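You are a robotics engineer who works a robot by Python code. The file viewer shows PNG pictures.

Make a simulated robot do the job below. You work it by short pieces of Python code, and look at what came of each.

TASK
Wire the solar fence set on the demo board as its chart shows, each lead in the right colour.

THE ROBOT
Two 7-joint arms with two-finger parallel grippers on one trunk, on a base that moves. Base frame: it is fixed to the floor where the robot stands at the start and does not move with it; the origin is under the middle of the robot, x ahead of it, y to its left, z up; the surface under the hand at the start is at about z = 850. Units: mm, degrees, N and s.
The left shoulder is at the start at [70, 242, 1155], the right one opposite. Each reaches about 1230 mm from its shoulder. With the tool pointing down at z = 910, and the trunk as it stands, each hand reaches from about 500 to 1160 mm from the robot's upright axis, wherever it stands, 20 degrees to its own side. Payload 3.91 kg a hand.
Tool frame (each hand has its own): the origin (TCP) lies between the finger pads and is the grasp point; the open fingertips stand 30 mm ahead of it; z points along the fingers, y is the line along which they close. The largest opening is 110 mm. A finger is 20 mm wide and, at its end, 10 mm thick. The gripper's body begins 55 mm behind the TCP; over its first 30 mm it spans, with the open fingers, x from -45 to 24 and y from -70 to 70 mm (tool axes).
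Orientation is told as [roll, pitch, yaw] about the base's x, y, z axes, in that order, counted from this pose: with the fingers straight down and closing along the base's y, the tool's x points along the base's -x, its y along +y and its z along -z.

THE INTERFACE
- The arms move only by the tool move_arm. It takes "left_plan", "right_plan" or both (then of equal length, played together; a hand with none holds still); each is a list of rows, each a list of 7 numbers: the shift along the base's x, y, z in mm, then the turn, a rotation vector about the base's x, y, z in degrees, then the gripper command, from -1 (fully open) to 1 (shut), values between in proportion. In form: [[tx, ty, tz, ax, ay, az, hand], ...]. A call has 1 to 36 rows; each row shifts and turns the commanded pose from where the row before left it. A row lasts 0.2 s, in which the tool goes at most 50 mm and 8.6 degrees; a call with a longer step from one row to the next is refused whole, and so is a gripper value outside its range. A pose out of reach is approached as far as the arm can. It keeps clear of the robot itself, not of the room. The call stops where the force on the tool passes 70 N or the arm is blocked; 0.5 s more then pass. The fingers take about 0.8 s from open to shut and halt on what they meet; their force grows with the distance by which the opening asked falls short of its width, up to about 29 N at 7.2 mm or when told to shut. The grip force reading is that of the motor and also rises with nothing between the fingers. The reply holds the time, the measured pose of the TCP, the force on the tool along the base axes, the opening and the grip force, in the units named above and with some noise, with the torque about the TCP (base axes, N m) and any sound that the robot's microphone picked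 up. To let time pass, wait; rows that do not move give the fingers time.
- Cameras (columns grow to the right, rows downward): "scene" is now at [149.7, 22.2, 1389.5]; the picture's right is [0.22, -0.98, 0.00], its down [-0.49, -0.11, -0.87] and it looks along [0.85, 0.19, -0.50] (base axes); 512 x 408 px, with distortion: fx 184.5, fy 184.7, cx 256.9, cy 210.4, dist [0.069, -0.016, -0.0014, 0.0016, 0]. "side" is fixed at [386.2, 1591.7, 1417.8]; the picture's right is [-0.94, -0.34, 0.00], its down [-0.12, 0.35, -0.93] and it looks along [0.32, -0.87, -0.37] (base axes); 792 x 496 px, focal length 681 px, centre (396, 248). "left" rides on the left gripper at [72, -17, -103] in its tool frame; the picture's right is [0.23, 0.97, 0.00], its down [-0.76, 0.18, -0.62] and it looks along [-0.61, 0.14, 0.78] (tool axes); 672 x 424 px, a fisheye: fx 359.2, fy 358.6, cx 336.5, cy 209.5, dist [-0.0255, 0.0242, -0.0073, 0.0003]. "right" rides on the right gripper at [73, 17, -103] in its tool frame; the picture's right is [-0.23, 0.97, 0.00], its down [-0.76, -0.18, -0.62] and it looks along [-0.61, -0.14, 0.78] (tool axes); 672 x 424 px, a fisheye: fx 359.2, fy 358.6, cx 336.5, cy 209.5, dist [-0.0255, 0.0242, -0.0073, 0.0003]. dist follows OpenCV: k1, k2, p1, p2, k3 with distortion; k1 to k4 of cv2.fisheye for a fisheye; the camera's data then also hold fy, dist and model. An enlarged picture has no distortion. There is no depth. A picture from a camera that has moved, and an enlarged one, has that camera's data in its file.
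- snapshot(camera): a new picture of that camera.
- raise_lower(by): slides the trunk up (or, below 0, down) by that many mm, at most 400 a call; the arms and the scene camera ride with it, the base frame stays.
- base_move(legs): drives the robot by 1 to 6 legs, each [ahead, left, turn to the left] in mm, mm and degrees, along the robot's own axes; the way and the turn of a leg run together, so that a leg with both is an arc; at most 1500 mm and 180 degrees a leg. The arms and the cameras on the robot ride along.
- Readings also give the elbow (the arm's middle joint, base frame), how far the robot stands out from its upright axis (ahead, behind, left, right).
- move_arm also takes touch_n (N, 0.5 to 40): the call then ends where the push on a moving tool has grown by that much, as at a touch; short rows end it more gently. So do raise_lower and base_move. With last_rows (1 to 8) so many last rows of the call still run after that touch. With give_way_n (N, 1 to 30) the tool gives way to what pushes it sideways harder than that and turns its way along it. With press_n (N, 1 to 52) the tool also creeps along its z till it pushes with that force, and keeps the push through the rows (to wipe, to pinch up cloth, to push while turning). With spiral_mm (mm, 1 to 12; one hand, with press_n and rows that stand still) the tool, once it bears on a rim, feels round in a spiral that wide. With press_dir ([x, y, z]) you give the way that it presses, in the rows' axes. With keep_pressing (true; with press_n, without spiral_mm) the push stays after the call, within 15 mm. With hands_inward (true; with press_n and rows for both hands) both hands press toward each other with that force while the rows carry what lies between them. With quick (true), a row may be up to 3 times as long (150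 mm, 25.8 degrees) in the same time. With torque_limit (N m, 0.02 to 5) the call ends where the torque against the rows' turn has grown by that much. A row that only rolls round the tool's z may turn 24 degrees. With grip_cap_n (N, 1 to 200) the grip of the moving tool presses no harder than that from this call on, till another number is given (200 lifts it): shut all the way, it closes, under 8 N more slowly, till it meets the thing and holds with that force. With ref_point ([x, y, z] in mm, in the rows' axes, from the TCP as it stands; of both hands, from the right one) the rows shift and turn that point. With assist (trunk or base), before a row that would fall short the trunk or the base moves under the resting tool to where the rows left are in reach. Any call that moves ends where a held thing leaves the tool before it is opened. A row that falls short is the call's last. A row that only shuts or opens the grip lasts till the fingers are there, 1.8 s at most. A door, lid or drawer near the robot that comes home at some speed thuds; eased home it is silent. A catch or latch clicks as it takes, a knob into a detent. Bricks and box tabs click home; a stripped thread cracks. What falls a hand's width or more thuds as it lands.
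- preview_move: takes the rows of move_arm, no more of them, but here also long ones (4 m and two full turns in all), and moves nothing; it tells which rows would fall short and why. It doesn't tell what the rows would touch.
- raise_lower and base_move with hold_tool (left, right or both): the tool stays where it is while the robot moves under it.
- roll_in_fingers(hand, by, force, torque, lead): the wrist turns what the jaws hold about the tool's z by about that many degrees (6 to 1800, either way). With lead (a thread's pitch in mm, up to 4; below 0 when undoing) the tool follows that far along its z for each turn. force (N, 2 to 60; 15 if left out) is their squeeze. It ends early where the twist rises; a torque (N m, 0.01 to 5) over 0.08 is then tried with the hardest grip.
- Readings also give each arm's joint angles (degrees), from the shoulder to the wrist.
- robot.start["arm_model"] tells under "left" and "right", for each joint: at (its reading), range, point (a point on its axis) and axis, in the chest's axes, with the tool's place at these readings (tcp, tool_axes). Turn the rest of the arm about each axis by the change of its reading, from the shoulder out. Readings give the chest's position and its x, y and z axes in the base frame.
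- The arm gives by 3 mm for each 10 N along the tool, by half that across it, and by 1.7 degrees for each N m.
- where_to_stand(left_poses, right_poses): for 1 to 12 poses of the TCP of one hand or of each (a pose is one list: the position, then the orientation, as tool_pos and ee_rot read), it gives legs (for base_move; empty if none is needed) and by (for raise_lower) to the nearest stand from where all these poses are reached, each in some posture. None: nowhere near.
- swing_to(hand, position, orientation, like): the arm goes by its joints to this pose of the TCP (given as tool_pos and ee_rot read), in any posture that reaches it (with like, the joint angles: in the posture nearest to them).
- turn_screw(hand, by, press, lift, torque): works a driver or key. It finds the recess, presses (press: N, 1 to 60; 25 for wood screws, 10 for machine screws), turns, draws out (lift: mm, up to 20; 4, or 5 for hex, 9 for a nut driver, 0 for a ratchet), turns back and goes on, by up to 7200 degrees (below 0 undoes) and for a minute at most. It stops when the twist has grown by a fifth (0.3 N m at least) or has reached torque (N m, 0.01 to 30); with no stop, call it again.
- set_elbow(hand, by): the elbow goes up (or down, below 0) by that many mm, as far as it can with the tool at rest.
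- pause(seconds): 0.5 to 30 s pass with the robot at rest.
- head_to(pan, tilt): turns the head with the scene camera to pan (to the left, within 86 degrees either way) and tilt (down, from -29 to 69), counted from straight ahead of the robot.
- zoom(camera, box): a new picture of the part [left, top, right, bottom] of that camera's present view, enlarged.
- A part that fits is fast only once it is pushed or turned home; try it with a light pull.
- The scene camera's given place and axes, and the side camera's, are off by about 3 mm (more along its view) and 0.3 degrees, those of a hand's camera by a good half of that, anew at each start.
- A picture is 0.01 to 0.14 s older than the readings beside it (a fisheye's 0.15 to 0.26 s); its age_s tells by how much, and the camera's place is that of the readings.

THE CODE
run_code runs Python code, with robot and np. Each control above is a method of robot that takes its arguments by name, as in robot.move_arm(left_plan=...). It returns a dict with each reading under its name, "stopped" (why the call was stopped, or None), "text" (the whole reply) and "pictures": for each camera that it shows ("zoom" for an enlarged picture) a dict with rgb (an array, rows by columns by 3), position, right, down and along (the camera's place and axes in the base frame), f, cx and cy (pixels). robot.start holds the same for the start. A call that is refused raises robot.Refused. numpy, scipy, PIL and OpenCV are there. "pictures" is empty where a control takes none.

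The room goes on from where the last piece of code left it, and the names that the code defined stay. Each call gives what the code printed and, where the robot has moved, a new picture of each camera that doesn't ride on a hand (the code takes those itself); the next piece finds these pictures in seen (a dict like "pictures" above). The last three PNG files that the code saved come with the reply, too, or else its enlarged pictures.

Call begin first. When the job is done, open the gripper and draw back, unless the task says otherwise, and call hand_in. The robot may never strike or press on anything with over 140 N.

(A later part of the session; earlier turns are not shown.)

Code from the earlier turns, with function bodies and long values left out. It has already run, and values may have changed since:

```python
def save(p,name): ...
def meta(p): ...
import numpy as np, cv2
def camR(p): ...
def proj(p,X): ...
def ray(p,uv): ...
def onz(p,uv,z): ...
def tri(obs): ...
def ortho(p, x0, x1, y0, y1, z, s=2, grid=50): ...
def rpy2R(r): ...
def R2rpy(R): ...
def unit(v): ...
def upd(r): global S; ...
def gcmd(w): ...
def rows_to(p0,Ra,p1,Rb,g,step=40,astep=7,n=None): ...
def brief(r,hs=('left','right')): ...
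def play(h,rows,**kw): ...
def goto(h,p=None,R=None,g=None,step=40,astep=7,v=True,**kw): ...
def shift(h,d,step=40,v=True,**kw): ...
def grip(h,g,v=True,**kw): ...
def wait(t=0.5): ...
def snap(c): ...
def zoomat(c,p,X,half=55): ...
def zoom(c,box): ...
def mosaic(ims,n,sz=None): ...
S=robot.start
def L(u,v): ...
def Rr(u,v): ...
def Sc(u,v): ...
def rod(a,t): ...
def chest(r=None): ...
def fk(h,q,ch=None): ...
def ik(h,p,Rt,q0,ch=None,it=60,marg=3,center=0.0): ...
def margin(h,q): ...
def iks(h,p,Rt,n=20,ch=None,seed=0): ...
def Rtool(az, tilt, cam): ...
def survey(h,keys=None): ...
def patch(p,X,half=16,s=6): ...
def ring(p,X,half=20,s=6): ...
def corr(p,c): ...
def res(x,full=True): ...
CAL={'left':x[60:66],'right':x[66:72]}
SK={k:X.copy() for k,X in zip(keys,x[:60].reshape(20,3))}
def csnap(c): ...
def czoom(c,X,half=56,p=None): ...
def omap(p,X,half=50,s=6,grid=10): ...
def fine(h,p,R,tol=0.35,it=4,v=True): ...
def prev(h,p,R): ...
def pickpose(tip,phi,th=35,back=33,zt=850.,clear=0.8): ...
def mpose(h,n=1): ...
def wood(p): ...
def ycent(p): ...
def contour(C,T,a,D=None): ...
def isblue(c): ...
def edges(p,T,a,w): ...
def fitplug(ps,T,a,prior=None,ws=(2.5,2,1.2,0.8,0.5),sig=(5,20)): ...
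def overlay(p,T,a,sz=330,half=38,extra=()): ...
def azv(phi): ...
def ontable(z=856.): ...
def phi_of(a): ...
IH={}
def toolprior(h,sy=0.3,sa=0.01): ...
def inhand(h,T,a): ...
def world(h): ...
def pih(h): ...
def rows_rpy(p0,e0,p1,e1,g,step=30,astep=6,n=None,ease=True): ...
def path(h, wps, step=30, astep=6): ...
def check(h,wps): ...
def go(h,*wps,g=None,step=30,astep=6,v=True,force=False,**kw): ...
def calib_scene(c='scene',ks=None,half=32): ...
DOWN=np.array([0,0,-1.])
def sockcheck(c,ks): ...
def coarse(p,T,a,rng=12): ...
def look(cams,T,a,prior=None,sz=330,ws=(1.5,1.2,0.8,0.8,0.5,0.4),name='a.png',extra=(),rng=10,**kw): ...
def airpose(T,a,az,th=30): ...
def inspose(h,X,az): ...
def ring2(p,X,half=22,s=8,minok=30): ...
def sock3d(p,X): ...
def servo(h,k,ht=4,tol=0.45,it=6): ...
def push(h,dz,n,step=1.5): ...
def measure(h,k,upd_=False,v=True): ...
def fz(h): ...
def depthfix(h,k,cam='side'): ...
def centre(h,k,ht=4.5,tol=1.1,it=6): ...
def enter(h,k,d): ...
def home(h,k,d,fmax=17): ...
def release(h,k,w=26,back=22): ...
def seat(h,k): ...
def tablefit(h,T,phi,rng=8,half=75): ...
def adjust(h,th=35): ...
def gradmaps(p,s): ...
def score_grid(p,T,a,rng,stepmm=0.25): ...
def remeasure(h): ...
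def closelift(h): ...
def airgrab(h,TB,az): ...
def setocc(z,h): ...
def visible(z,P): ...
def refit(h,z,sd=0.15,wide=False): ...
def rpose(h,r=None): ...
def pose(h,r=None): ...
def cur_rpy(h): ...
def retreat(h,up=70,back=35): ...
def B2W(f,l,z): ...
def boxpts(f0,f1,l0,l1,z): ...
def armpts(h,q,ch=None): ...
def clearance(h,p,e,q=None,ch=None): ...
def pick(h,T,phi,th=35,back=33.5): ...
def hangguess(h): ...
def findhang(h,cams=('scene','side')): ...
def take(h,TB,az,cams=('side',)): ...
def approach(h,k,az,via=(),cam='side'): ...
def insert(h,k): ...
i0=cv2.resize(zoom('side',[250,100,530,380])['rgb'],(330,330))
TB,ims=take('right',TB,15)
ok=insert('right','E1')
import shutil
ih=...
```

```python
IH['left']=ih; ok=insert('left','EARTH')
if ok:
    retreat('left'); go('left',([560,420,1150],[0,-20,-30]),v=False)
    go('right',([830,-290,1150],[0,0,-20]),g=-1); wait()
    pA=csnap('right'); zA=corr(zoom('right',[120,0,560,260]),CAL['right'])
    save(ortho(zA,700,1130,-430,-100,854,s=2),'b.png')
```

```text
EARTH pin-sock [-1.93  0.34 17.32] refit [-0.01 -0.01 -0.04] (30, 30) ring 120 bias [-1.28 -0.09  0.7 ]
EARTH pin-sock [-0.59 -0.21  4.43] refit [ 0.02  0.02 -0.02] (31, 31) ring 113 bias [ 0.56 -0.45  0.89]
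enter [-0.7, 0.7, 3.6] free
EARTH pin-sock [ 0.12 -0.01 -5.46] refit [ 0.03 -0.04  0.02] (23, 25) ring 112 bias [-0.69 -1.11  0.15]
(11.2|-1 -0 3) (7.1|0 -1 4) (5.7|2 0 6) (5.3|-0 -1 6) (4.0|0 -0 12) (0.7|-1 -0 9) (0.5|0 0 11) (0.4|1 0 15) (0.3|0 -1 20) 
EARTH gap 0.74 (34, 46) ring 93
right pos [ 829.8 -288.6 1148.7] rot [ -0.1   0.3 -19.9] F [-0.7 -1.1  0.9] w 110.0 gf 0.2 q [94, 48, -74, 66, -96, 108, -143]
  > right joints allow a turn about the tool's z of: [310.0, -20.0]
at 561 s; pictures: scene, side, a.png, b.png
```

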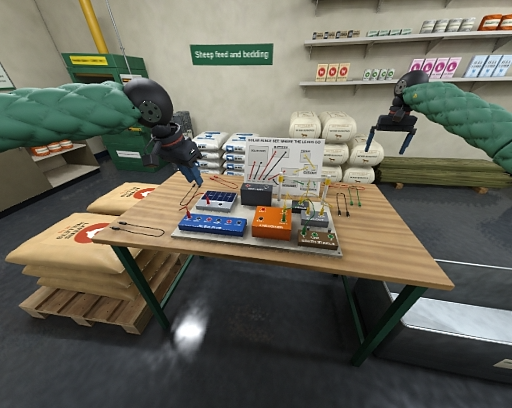

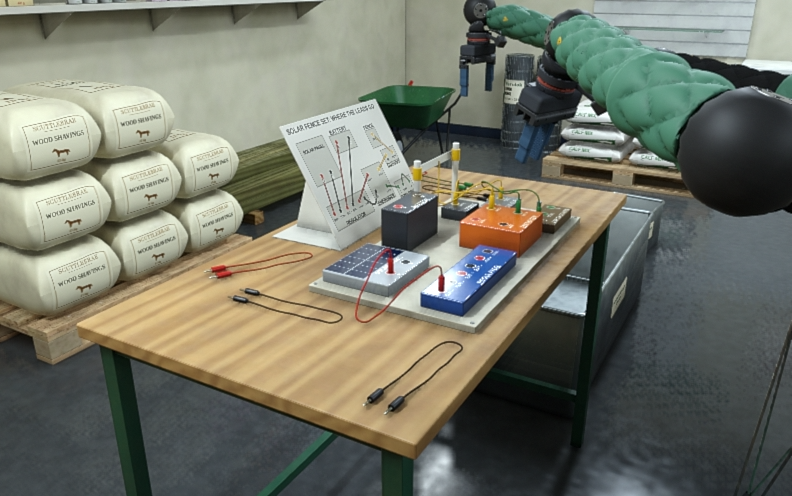

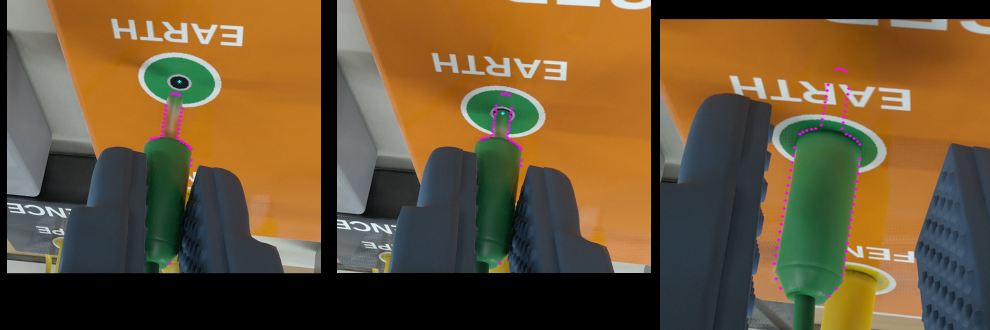

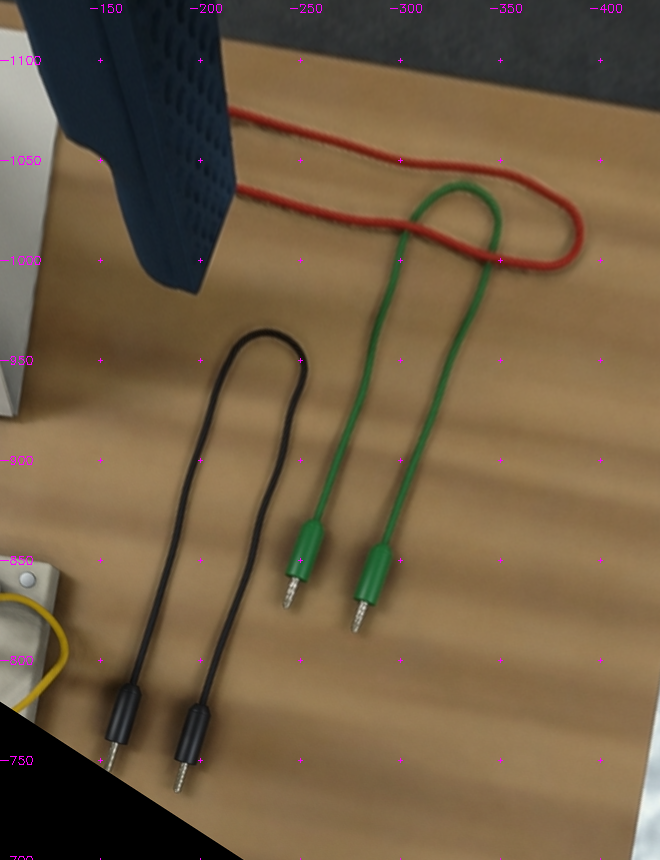

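```python
def seats(ks,cam='side',sz=260):
    ims=[]
    for k in ks:
        z=czoom(cam,SK[k]+[0,0,15],{'side':42,'scene':30}.get(cam,60)); o=ring2(z,SK[k],minok=25); X=o[0] if o and np.linalg.norm(o[0]-SK[k])<4 else SK[k]
        pr=lambda T,a: np.r_[(T[:2]-X[:2])/0.2,a[:2]/0.01]
        T,a,q=fitplug([z],X-[0,0,16],DOWN,pr,ws=(1.5,1.2,.8,.7)); print(k,'gap %.2f'%(T[2]+16-X[2]),q,'ring',o and o[2])
        im=overlay(z,X-[0,0,16],DOWN,sz,27); cv2.putText(im,k,(4,16),0,.55,(255,255,255),2); ims.append(im)
    return ims
save(mosaic(seats(['EARTH','FENCE','TAPE','OUT','SOL+','SUN+'],sz=330),3),'a.png')
c,Rc=chest(); base=np.array(S['robot x, y, heading'])
def reach(h,p,e,bx,by,dz=0,q0=None):
    ch=(c+[bx-base[0],by-base[1],dz],Rc); q=np.array(q0 if q0 is not None else S[h+'_joint angles'],float)
    return clearance(h,p,e,q,ch)
for bx,by,dz in ((0,0,0),(0,0,200),(0,-200,0),(0,-200,200),(50,-100,250)):
    print('base',bx,by,dz)
    for T_,ph,th in (([815,-277],162,35),([815,-277],162,45),([734,-188],165,40),([1048,-160],78,35)):
        P,R=pickpose(T_,ph,th); reach('right',P,R2rpy(R),bx,by,dz,[94,52,-87,120,-85,94,-113])
```

```text
EARTH gap -0.84 (23, 46) ring 67
FENCE gap -0.26 (22, 44) ring 65
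TAPE gap -0.34 (31, 49) ring 63
OUT gap -0.48 (19, 47) ring 60
SOL+ gap -1.38 (23, 46) ring 91
SUN+ gap 0.18 (23, 45) ring 48
base 0 0 0
right [  90.   30. -113.   54.  -41.  114. -139.] miss 0.0 0.0 {}
right [  82.   35.  -92.   62.  -60.  113. -131.] miss 0.0 0.0 {}
right [  80.   36.  -92.   76.  -54.  109. -120.] miss 0.0 0.0 {'chart': (66, 'body'), 'fence': (42, 'body')}
right [ 73.  33. -77.  55. -52.  61. -73.] miss 0.0 0.0 {}
base 0 0 200
right [  71.   21. -100.   34.  -58.  114. -149.] miss 0.0 0.0 {}
right [  71.   28.  -95.   47.  -66.  105. -143.] miss 0.2 0.0 {}
right [  70.   30.  -95.   64.  -62.  102. -132.] miss 0.0 0.0 {'chart': (66, 'body'), 'fence': (42, 'body')}
right [ 63.  23. -74.  36. -50.  61. -91.] miss 0.2 0.0 {}
base 0 -200 0
right [  79.   19.  -90.   54.  -51.  114. -121.] miss 0.0 0.0 {}
right [  81.   22.  -90.   61.  -58.  107. -119.] miss 0.0 0.0 {}
right [  79.   21.  -89.   71.  -53.  104. -111.] miss 0.0 0.0 {'chart': (66, 'body'), 'fence': (42, 'body')}
right [ 74.  21. -77.  56. -60.  52. -62.] miss 0.0 0.0 {}
base 0 -200 200
right [  69.   10.  -93.   33.  -59.  111. -137.] miss 0.0 0.0 {}
right [  70.   16.  -93.   46.  -65.  101. -132.] miss 0.2 0.0 {}
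right [  68.   15.  -93.   58.  -61.   99. -123.] miss 0.1 0.0 {'chart': (66, 'body'), 'fence': (42, 'body')}
right [ 63.  13. -74.  38. -57.  52. -81.] miss 0.3 0.0 {}
base 50 -100 250
right [  66.   22.  -95.   46.  -60.  107. -138.] miss 0.2 0.0 {}
right [  68.   26.  -95.   56.  -66.   98. -134.] miss 0.1 0.0 {}
right [  66.   26.  -95.   68.  -63.   96. -126.] miss 0.0 0.0 {'chart': (66, 'body'), 'fence': (42, 'body')}
right [ 58.  23. -74.  48. -55.  51. -84.] miss 0.1 0.0 {}
at 561 s; pictures: a.png
```

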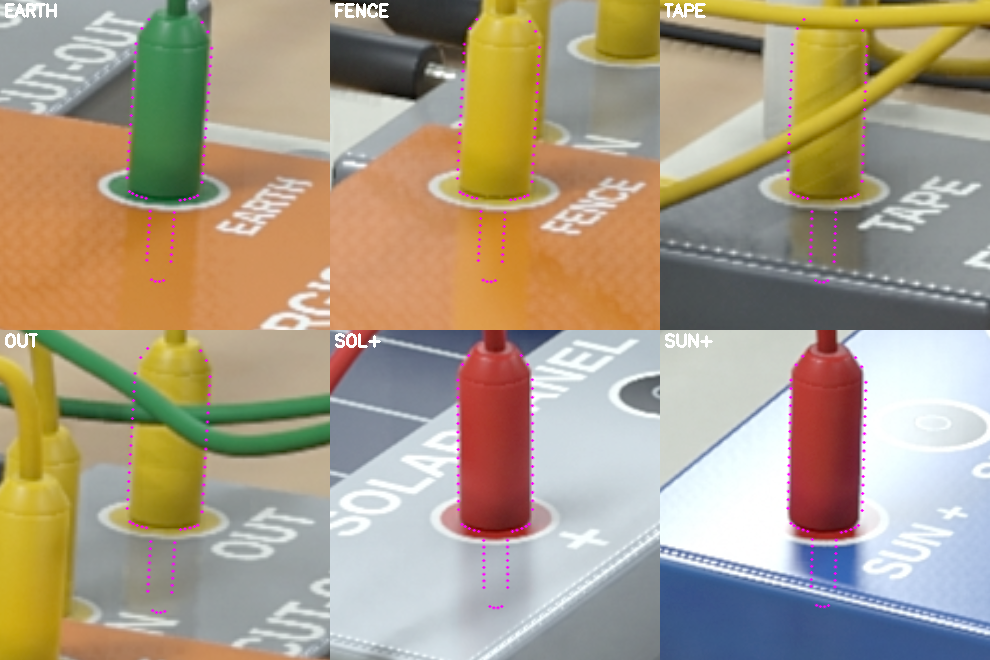

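```python
T_,ph,im=tablefit('right',[815,-277],162,half=56)
go('right',([700,-130,1180],[0,0,-20]),v=False)
go('left',([520,520,1180],[0,-20,-30]),v=False)
r=upd(robot.base_move(legs=[[100,-350,0]])); print(r['robot x, y, heading'],r['stopped'])
r=upd(robot.raise_lower(by=100)); brief(r)
TH=42; P,R=pickpose(T_,ph,TH,34); clearance('right',P,R2rpy(R)); print(check('right',[(P+[0,0,120],R2rpy(R)),(P,None)]))
save(im,'a.png')
```

```text
table plug [ 813.98 -276.25  856.2 ] 160.5 (46, 48)
[-4.2, -120.4, -0.1] None
left pos [ 620.4  171.6 1279.8] rot [  0.  -20.2 -29.9] F [-1.4  0.1  0. ] w 25.6 gf 0.1 q [114, 68, -90, 127, 99, -84, 31]
right pos [ 798.2 -477.9 1282.4] rot [  0.2   0.2 -20.4] F [-0.6  1.2  0.3] w 110.0 gf 0.0 q [100, 54, -81, 94, -82, 107, -117]
right [  74.   25.  -88.   55.  -63.  109. -128.] miss 0.0 0.0 {}
every row is in reach
at 570 s; pictures: scene, side, a.png
```

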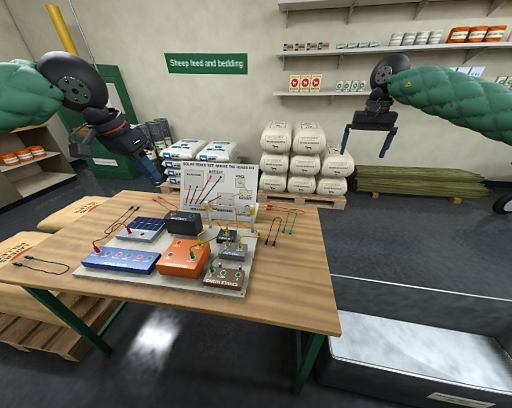

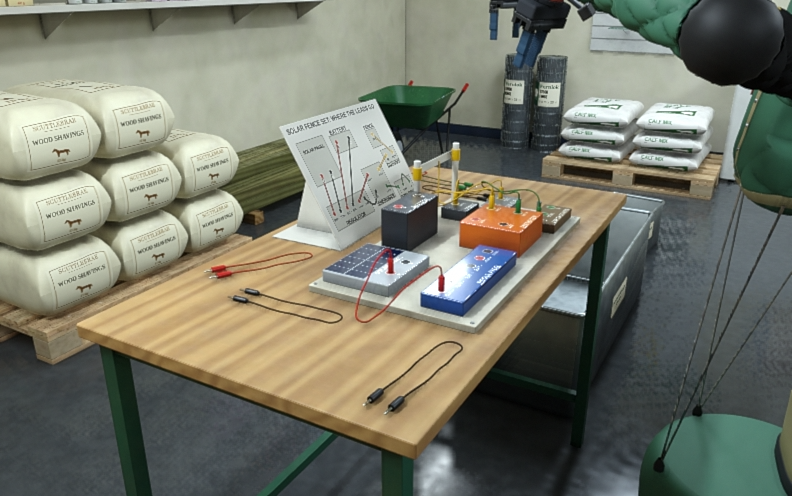

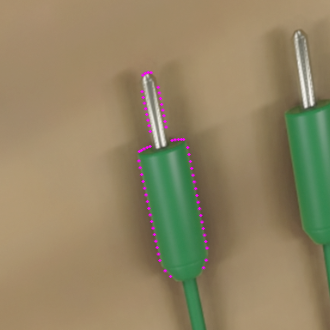

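```python
go('right',(P+[0,0,130],R2rpy(R)),g=gcmd(25))
go('right',(P+[0,0,40],None),step=20,v=False)
i1,ok=pick('right',T_,ph,TH,34); ims=[i1]
if ok:
    ims.append(closelift('right'))
    go('right',([700,-270,950],[0,40,-20]),step=15,v=False); wait()
    ims.append(cv2.resize(zoom('scene',[240,190,340,290])['rgb'],(412,330)))
save(np.hstack(ims),'a.png')
```

```text
right pos [ 860.8 -294.5 1008.7] rot [  0.   47.7 -19.4] F [ 0.3 -0.4 -0.1] w 25.4 gf 0.2 q [84, 30, -92, 64, -53, 110, -121]
  > right joints allow a turn about the tool's z of: [310.0, -50.0]
table plug [ 813.41 -277.26  856.2 ] 160.8 (43, 53)
down at [ 861.01 -293.79  878.37] planned [ 860.26 -293.56  878.31] [0.1, -0.8, -1.2] True
table plug [ 814.48 -277.34  856.2 ] 160.7 (55, 58)
right in hand tip [16.16 -0.01 51.63] theta 41.6 side -0.2
width 10.2 28.7
right in hand tip [16.29 -0.4  51.67] theta 41.7 side 0.2
(19, 22)
at 588 s; pictures: scene, side, a.png
```

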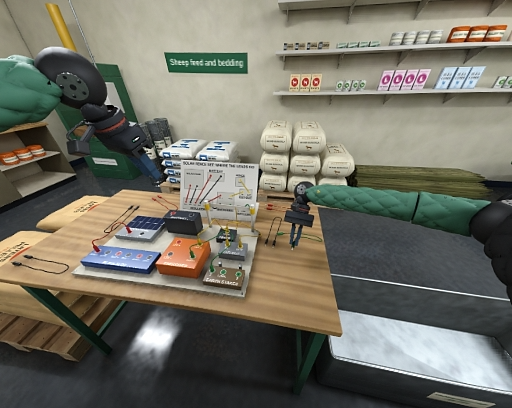

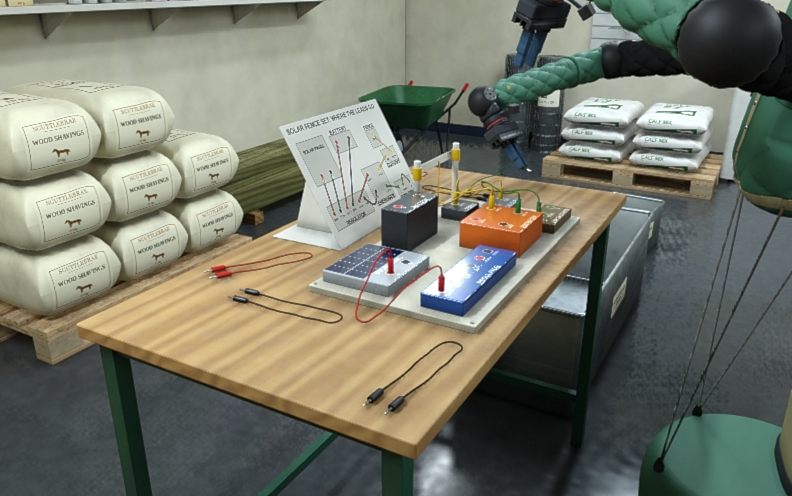

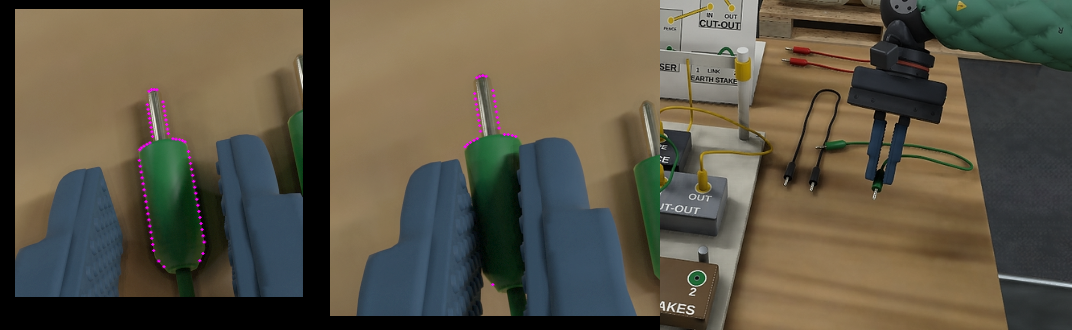

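```python
go('right',([740,-290,1180],[0,5,-5]),([720,-290,1440],[0,-42,15]),v=False); wait(1)
r=upd(robot.base_move(legs=[[-120,170,0]])); print(r['robot x, y, heading'],r['stopped']); brief(r)
go('right',([580,-50,1440],[0,-42,20]),v=False); wait(5)
TB,ims=findhang('right'); save(mosaic(ims,3),'a.png')
clearance('right',SK['E2']+[-25,0,33],[0,-42,0]); clearance('left',SK['LINK']+[-13,0,36],[0,-30,-15]);
```

```text
[-122.3, 51.7, 0.1] None
left pos [ 497.8  343.6 1281.4] rot [ -0.1 -20.1 -29.8] F [-0.6 -0.3  0.5] w 25.6 gf 0.0 q [114, 68, -90, 127, 100, -84, 31]
right pos [ 600.8 -117.3 1439.4] rot [ -0.4 -42.2  15.4] F [-1.   0.9 -0.2] w 10.2 gf 29.1 q [113, 51, -78, 116, -97, 84, -128]
tri miss [0.27 0.27]
fit [ 629.63  -35.81 1043.05] [ 0.02 -0.01 -1.  ] (114, 127)
guess off [ 3.89 -0.92  3.65]
right [  80.   43. -103.  127. -151.   80.  -85.] miss 0.0 0.0 {}
left [  87.   28. -105.  116.   49.  -71.   84.] miss 0.0 0.0 {'energ': (48, 'body')}
at 603 s; pictures: scene, side, a.png
```

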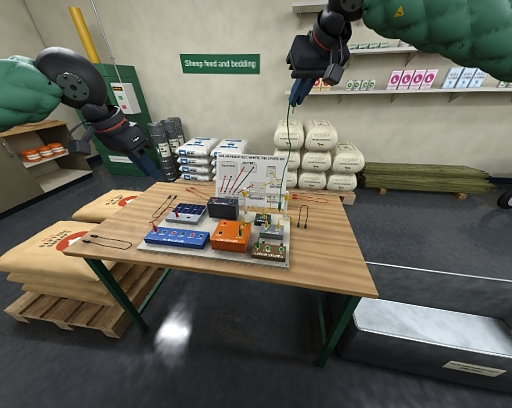

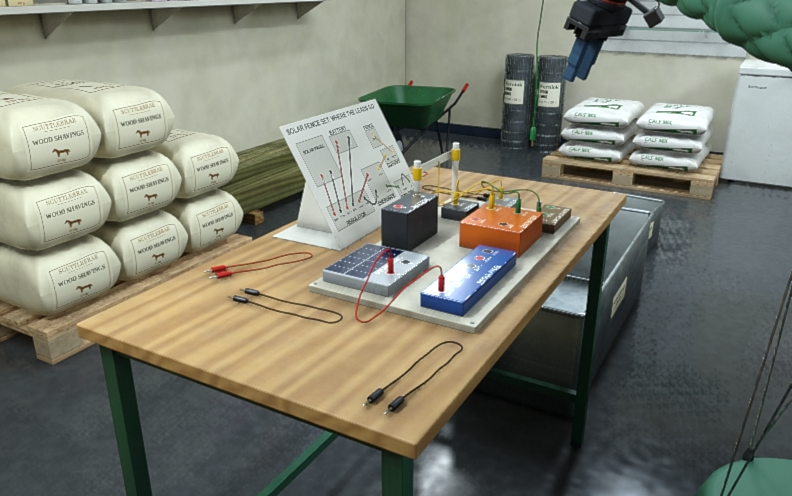

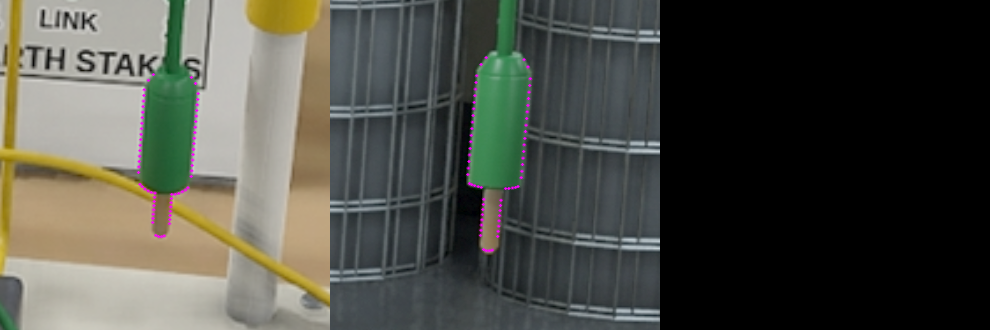

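```python
TB,ims=take('left',TB,-20)
ims.append(airgrab('left',TB,-20)); save(mosaic(ims,3),'b.png')
go('right',([610,-190,1300],[0,-42,25]),([620,-220,1110],None),v=False)
ih=approach('left','LINK',-12,[(-10,0,90)])
save(snap('left'),'c.png')
```

```text
tri miss [0.39 0.39]
fit [ 629.8   -35.18 1043.48] [ 0.02 -0.01 -1.  ] (79, 109)
open [13.69  0.89 53.8 ] (61, 63)
width 10.4 25.5
left in hand tip [13.76  0.25 53.77] theta 30.0 side 0.0
(29, 31)
left in hand tip [13.75  0.26 53.77] theta 30.0 side 0.1
(27, 31)
LINK pin-sock [-0.4   0.28 16.  ] refit [ 0.   -0.04 -0.03] (27, 31) ring 120 bias [ 0.51 -0.14  0.91]
depthfix miss [0.1 0.1] change [-0.69  0.06  0.52] [ 0.01  0.   -1.  ] (57, 64) ring
(array([14.09,  0.13, 53.  ]), array([0.49, 0.  , 0.87]))
at 624 s; pictures: scene, side, b.png, a.png, c.png
```

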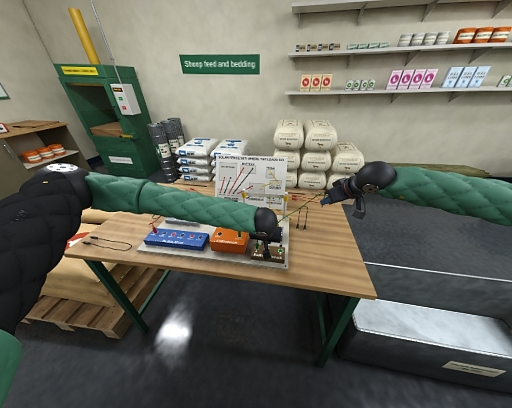

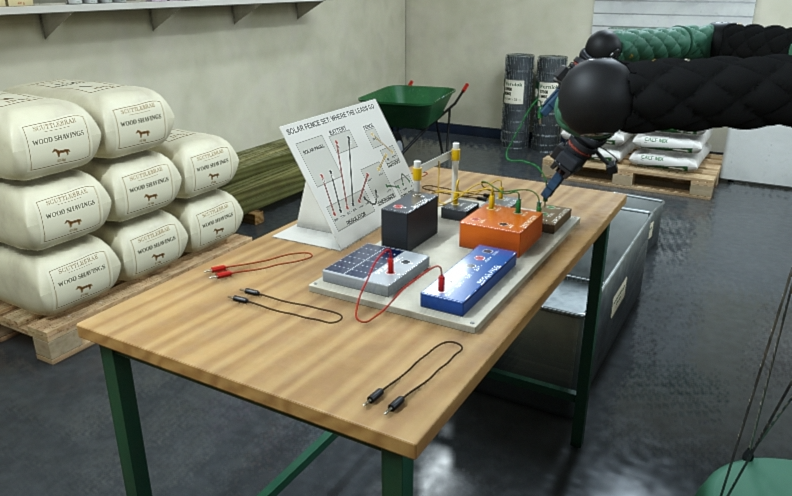

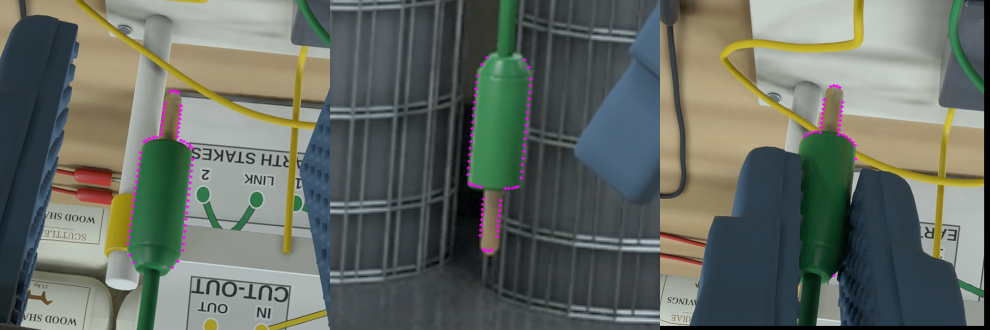

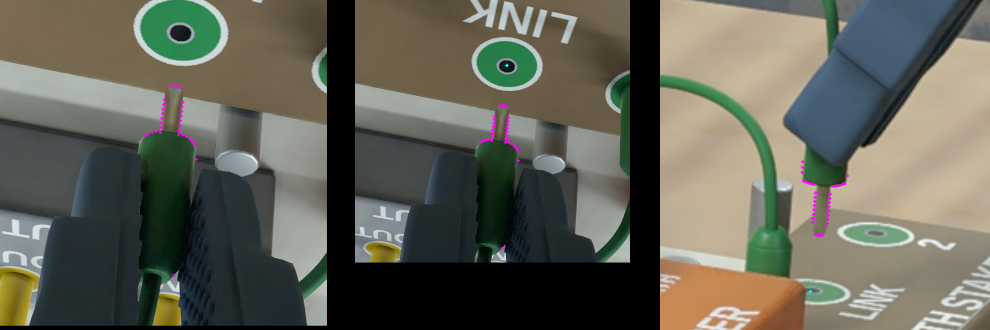

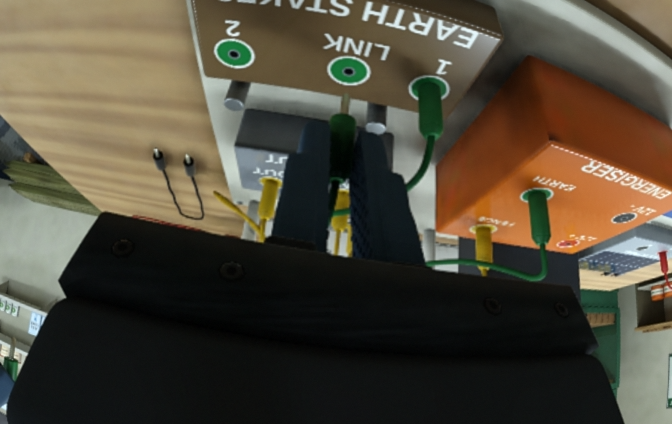

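```python
IH['left']=ih; ok=insert('left','LINK')
if ok:
    shutil.copy('a.png','b.png')
    retreat('left'); go('left',([480,330,1180],[0,-20,-30]),v=False)
    go('right',([560,-160,1090],[0,-42,10]),v=False)
    ih=approach('right','E2',5,[(0,-20,60)])
    save(zoom('scene',[235,195,335,295]),'c.png')
```

```text
LINK pin-sock [-1.06  0.33 16.6 ] refit [ 0.05 -0.    0.06] (27, 31) ring 120 bias [ 0.53 -0.13  0.9 ]
LINK pin-sock [ 0.85 -0.16  4.53] refit [ 0.05 -0.03  0.03] (30, 31) ring 112 bias [-0.95 -1.    1.29]
enter [-1.2, 0.1, -1.2] touch
LINK pin-sock [-0.18  0.07 -4.44] refit [ 0.03 -0.05  0.12] (21, 24) ring 107 bias [ 0.62 -0.29  0.17]
(12.8|-1 -1 4) (8.6|-1 -1 2) (8.3|0 0 3) (6.5|0 0 6) (6.4|-0 1 9) (2.3|-1 -0 9) (1.8|0 -1 8) (1.4|-1 0 12) (1.3|-1 -0 16) (1.3|-1 1 21) 
LINK gap 0.11 (40, 48) ring 92
right in hand tip [16.23  0.18 51.72] theta 41.8 side 0.5
(25, 27)
E2 pin-sock [-1.03  1.68 17.77] refit [-0.01  0.02  0.03] (23, 27) ring 120 bias [-0.76  0.36 -0.68]
depthfix miss [0.11 0.11] change [-2.47  0.1   0.97] [-0.01  0.01 -1.  ] (63, 68) ring
(array([17.39,  0.52, 49.34]), array([0.67, 0.01, 0.74]))
at 653 s; pictures: scene, side, b.png, a.png, c.png
```

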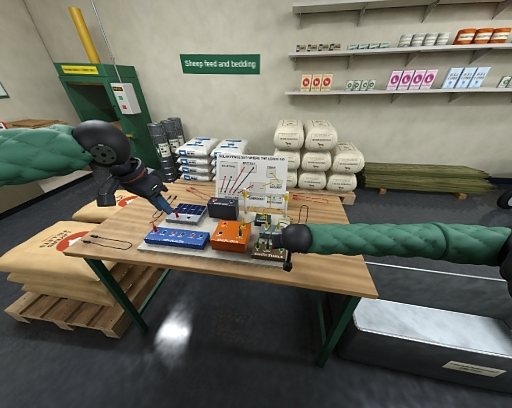

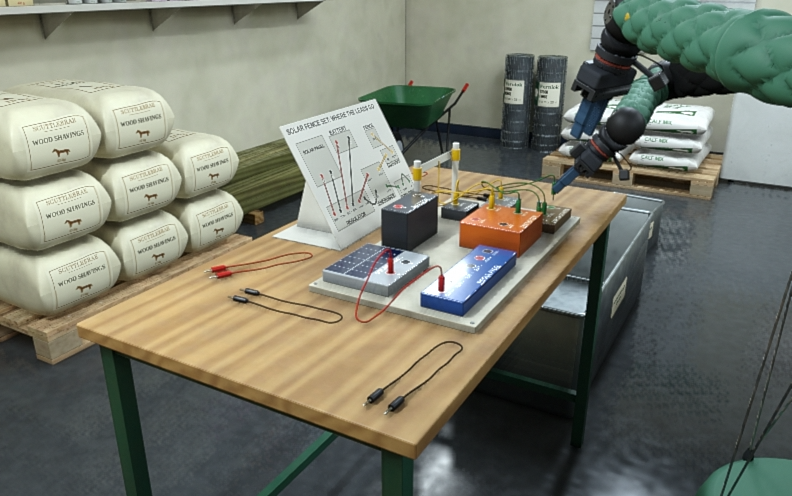

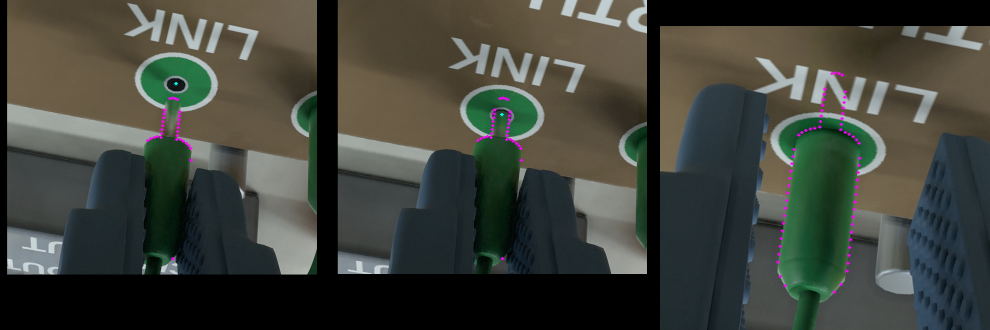

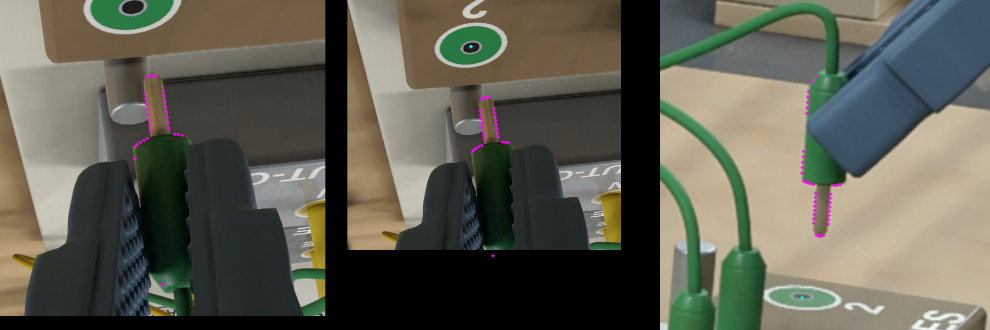

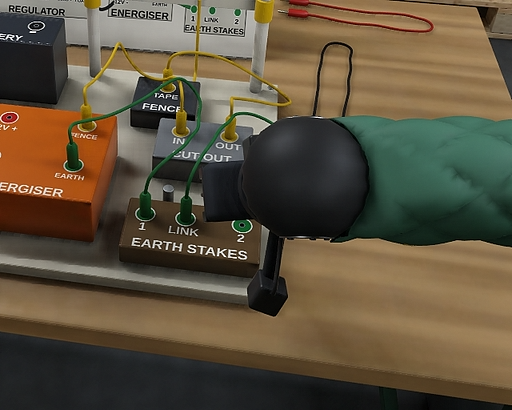

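```python
IH['right']=ih; ok=insert('right','E2')
if ok:
    retreat('right'); go('right',([500,-150,1180],[0,-25,15]),v=False)
    save(zoom('scene',[235,195,335,295]),'b.png')
    r=upd(robot.base_move(legs=[[130,330,0]])); print(r['robot x, y, heading'],r['stopped'])
    go('left',([720,720,1180],[0,0,-60]),g=-1); wait()
    pA=csnap('left'); save(pA,'c.png')
```

```text
E2 pin-sock [-3.49  1.72 18.78] refit [ 0.01 -0.06  0.03] (25, 27) ring 120 bias [-0.75  0.36 -0.7 ]
E2 pin-sock [ 0.15 -0.36  4.49] refit [ 0.03 -0.11  0.07] (24, 26) ring 113 bias [-0.07 -0.92 -0.56]
enter [-1.7, 0.5, 4.2] free
E2 pin-sock [ 0.17 -0.14 -5.23] refit [ 0.05 -0.11  0.14] (22, 27) ring 112 bias [-1.47 -0.42 -0.77]
(9.4|-0 0 2) (7.3|-0 -0 4) (6.8|1 0 5) (6.3|-1 0 9) (4.5|-2 0 9) (2.2|-2 1 9) (1.1|1 -1 14) (1.0|-0 -0 15) (0.9|-0 0 21) 
E2 gap -1.61 (35, 48) ring 93
[9.9, 382.6, -0.2] None
left pos [ 721.5  719.1 1180. ] rot [ -0.1   0.1 -60.1] F [ 0.5 -0.3  0.9] w 110.2 gf 0.0 q [107, 61, -98, 112, 100, -94, -9]
  > left joints allow a turn about the tool's z of: [160.0, -180.0]
at 678 s; pictures: scene, side, a.png, b.png, c.png
```

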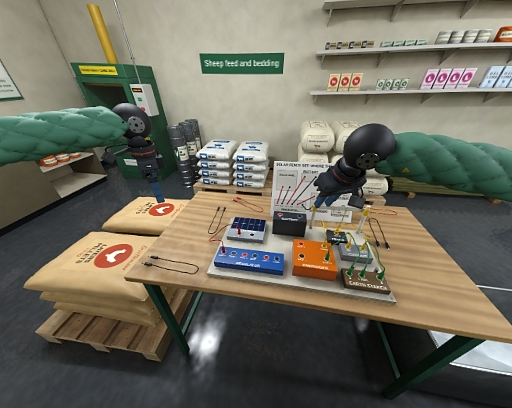

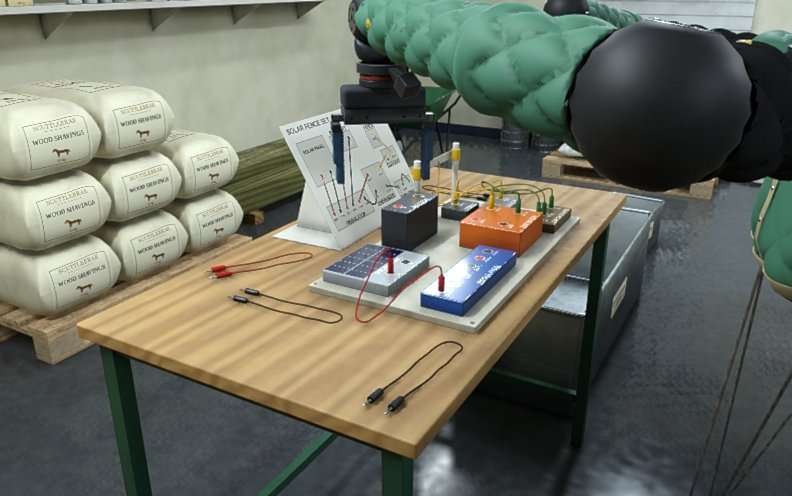

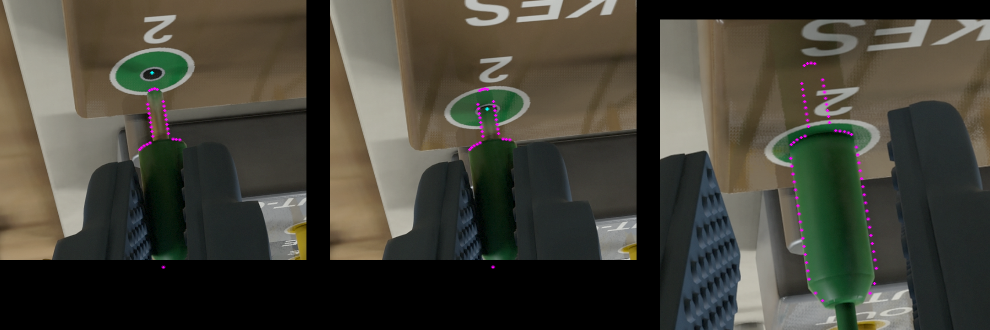

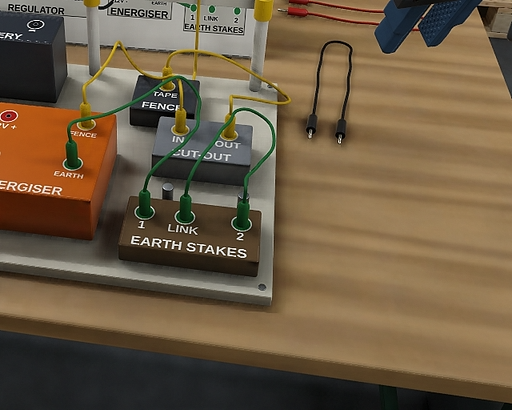

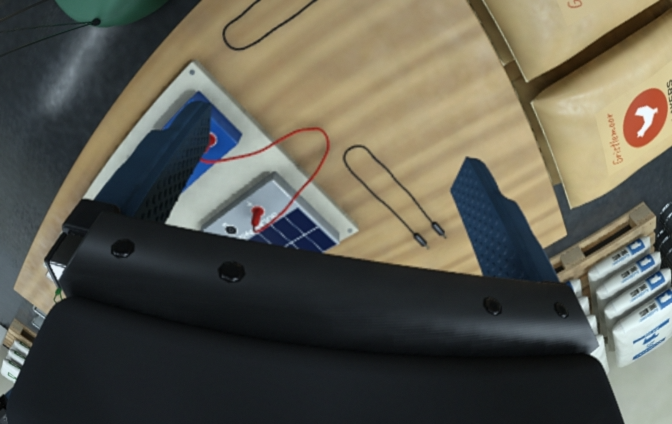

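```python
T_,ph,im=tablefit('left',[1084,605],-3,half=56)
P,R=pickpose(T_,ph,35,33.5); clearance('left',P,R2rpy(R))
go('left',(P+[0,0,150],R2rpy(R)),g=gcmd(25))
go('left',(P+[0,0,40],None),step=20,v=False)
i1,ok=pick('left',T_,ph,35); ims=[im,i1]
if ok: ims.append(closelift('left'))
save(np.hstack(ims),'a.png')
```

```text
table plug [1086.07  602.43  856.2 ] -5.6 (49, 53)
left [  87.   36. -116.   81.   25.  -34.  -91.] miss 0.2 0.0 {'solar': (48, 'body')}
left pos [1032.9  608.  1026.2] rot [  0.3  54.9 174.8] F [-0.2 -0.3  0. ] w 25.2 gf 0.2 q [97, 40, -113, 89, 39, -40, -103]
  > left joints allow a turn about the tool's z of: [100.0, -360.0]
table plug [1083.74  606.23  856.2 ] -6.2 (51, 57)
down at [1030.81  612.47  877.53] planned [1031.71  611.87  876.2 ] [-0.1, 0.0, -0.2] True
table plug [1083.86  605.74  856.19] -5.6 (60, 65)
left in hand tip [13.39  1.56 55.98] theta 35.2 side 0.2
width 10.7 29.0
left in hand tip [13.48  0.39 56.19] theta 35.5 side 0.3
(33, 34)
at 696 s; pictures: scene, side, a.png
```

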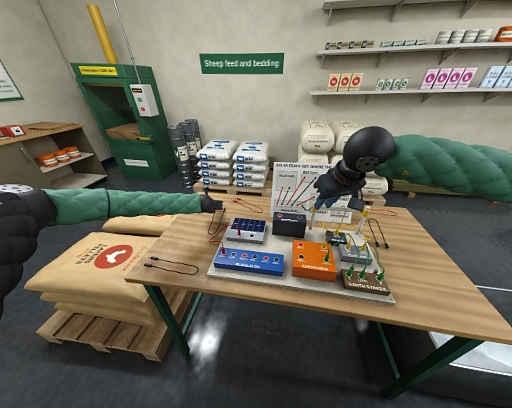

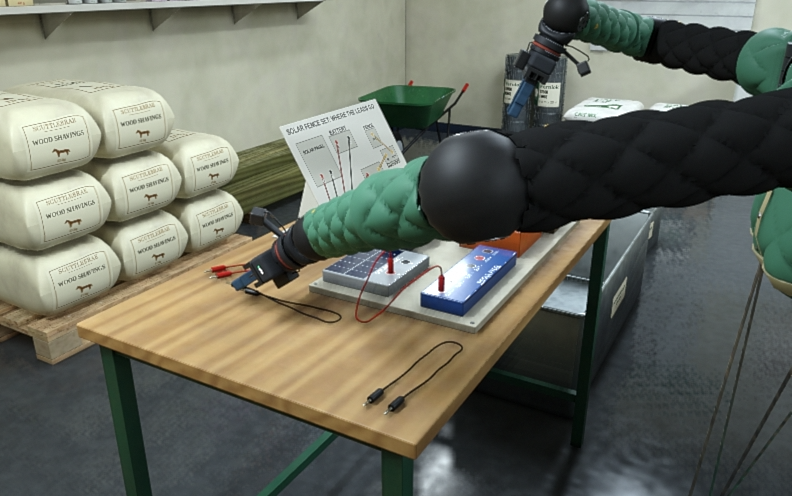

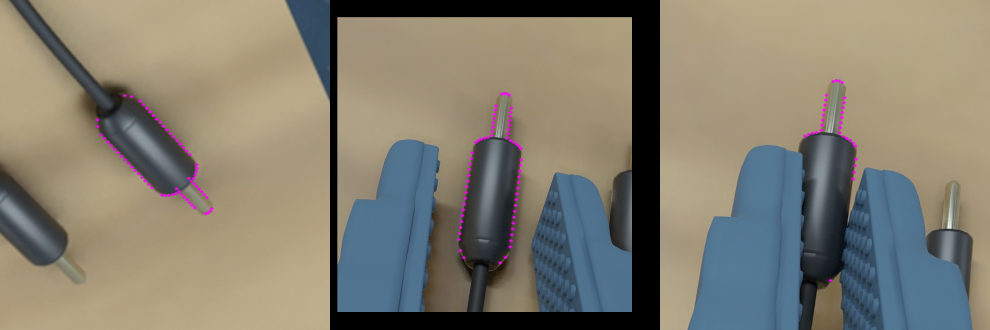

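```python
go('left',([1010,650,1100],[0,35,-160]),([960,680,1270],[0,0,-110]),([900,660,1440],[0,-35,-60]),v=False); wait(1)
go('left',([680,470,1460],[0,-35,-35]),v=False); wait(5)
TB,ims=findhang('left'); save(mosaic(ims,3),'a.png')
```

```text
tri miss [0.51 0.51]
fit [ 721.45  436.4  1051.26] [ 0.   -0.01 -1.  ] (94, 117)
guess off [ 0.26 -6.6  -4.92]
at 713 s; pictures: scene, side, a.png
```

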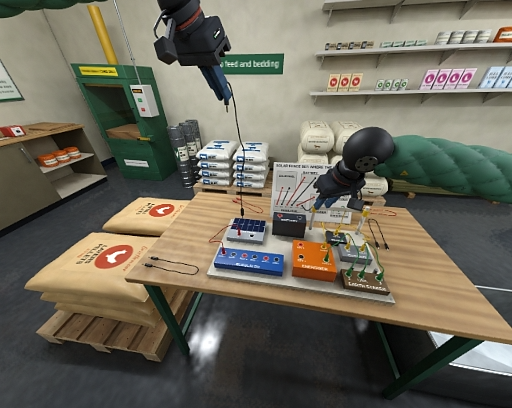

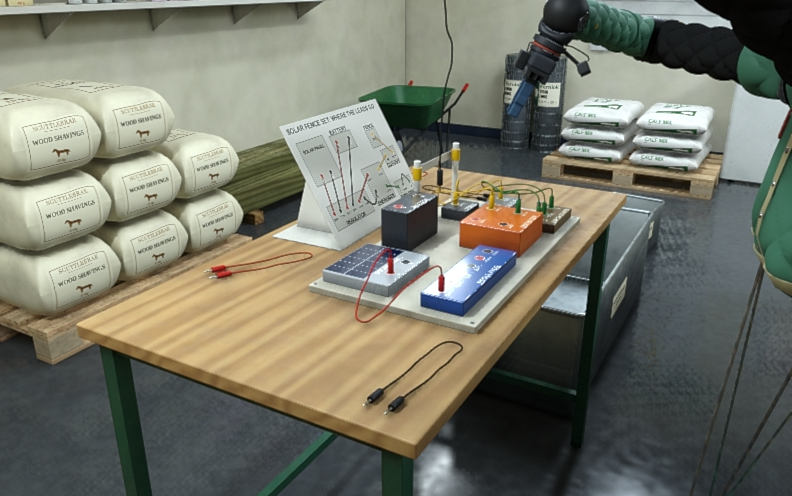

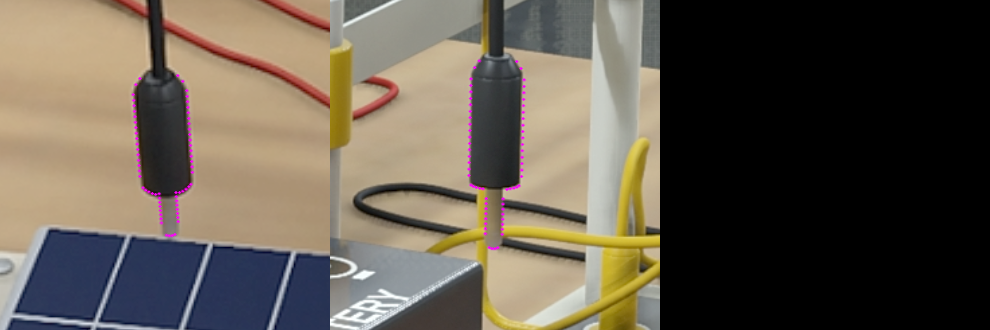

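```python
TB,ims=take('right',TB,15)
ims.append(airgrab('right',TB,15)); save(mosaic(ims,3),'b.png')
go('left',([740,590,1340],[0,-35,-35]),([760,630,1190],None),v=False)
P_,e_=inspose('right',SK['SOL-']+[0,0,-16],0); clearance('right',P_,e_)
ih=approach('right','SOL-',0,[(0,0,70)])
```

```text
tri miss [0.49 0.49]
fit [ 724.34  441.17 1049.08] [-0.02 -0.01 -1.  ] (86, 110)
open [15.65  0.12 52.6 ] (63, 66)
width 10.8 29.5
right in hand tip [15.    0.06 52.3 ] theta 30.9 side 0.9
(30, 31)
right [  78.   27.  -93.  107. -134.   81.  -96.] miss 0.0 0.0 {'battery': (62, 'body'), 'reg': (65, 'cam')}
right in hand tip [15.11 -0.18 52.31] theta 30.7 side 0.5
(30, 31)
SOL- pin-sock [ 1.38 -0.26 18.27] refit [ 0.02 -0.02  0.03] (30, 30) ring 120 bias [-3.8  -0.19 -1.09]
depthfix miss [0.15 0.15] change [-1.37  0.25  1.29] [ 0.02 -0.   -1.  ] (56, 60) ring
(array([15.59,  0.05, 50.48]), array([0.49, 0.01, 0.87]))
at 732 s; pictures: scene, side, b.png, a.png
```

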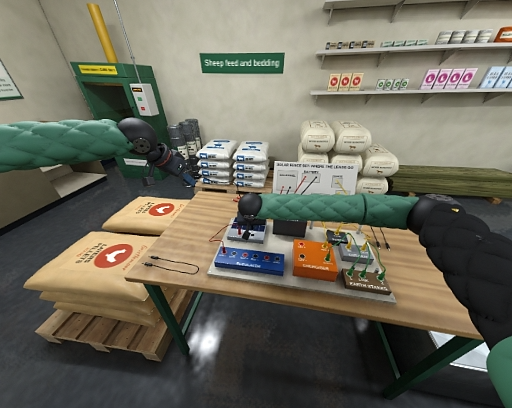

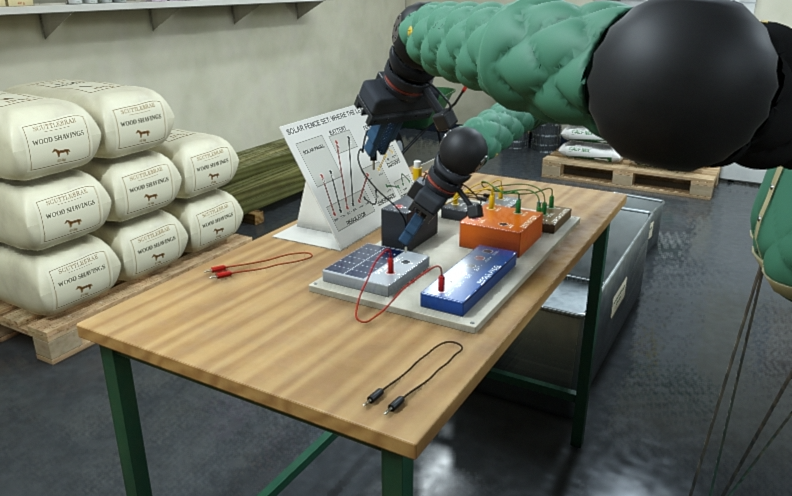

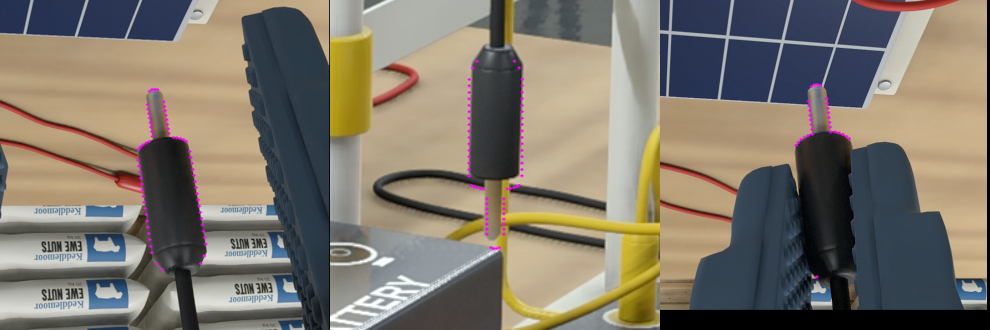

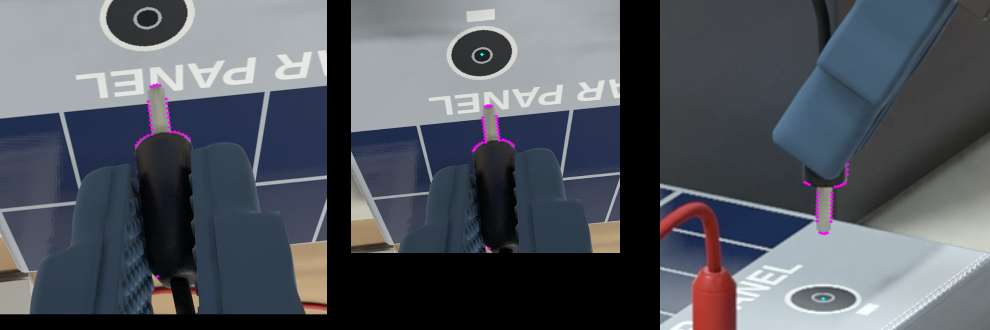

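```python
IH['right']=ih; ok=insert('right','SOL-')
if ok:
    shutil.copy('a.png','b.png')
    retreat('right',90); go('right',([600,120,1180],[0,-25,15]),v=False)
    go('left',([710,620,1080],[0,-35,-5]),step=20,v=False)
    ih=approach('left','SUN-',-6,[(0,20,75)])
    save(mosaic([snap('left'),zoom('side',[330,200,510,330])],2),'c.png')
```

```text
SOL- pin-sock [ 0.06 -0.06 19.48] refit [ 0.01 -0.04 -0.02] (30, 31) ring 120 bias [-3.85 -0.19 -1.12]
SOL- pin-sock [ 0.39 -0.24  4.31] refit [ 0.1  -0.11  0.13] (25, 27) ring 112 bias [-1.36  0.23 -1.73]
enter [-0.4, 0.8, -0.2] touch
SOL- pin-sock [ 0.29  0.03 -6.15] refit [ 0.17 -0.13  0.31] (18, 19) ring 101 bias [-2.03 -0.76 -2.6 ]
(11.9|-0 1 3) (9.2|-0 0 3) (9.1|-1 -0 6) (7.5|-1 -1 6) (6.6|-1 -1 9) (5.2|-3 -1 8) (1.8|-1 -1 8) (1.7|-1 -1 11) (1.6|-2 -2 15) (1.6|-2 -1 23) 
SOL- gap -0.18 (37, 43) ring 88
left in hand tip [13.57  0.38 56.19] theta 35.5 side -0.1
(11, 12)
SUN- pin-sock [-0.21 -1.22 18.11] refit [0.14 0.07 0.25] (8, 9) ring 120 bias [-2.21  0.06 -0.19]
depthfix miss [0.34 0.34] change [-1.9   0.05  0.79] [-0.  0. -1.] (32, 33) no ring
(array([14.4 ,  0.31, 54.32]), array([0.59, 0.01, 0.81]))
at 764 s; pictures: scene, side, b.png, a.png, c.png
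```

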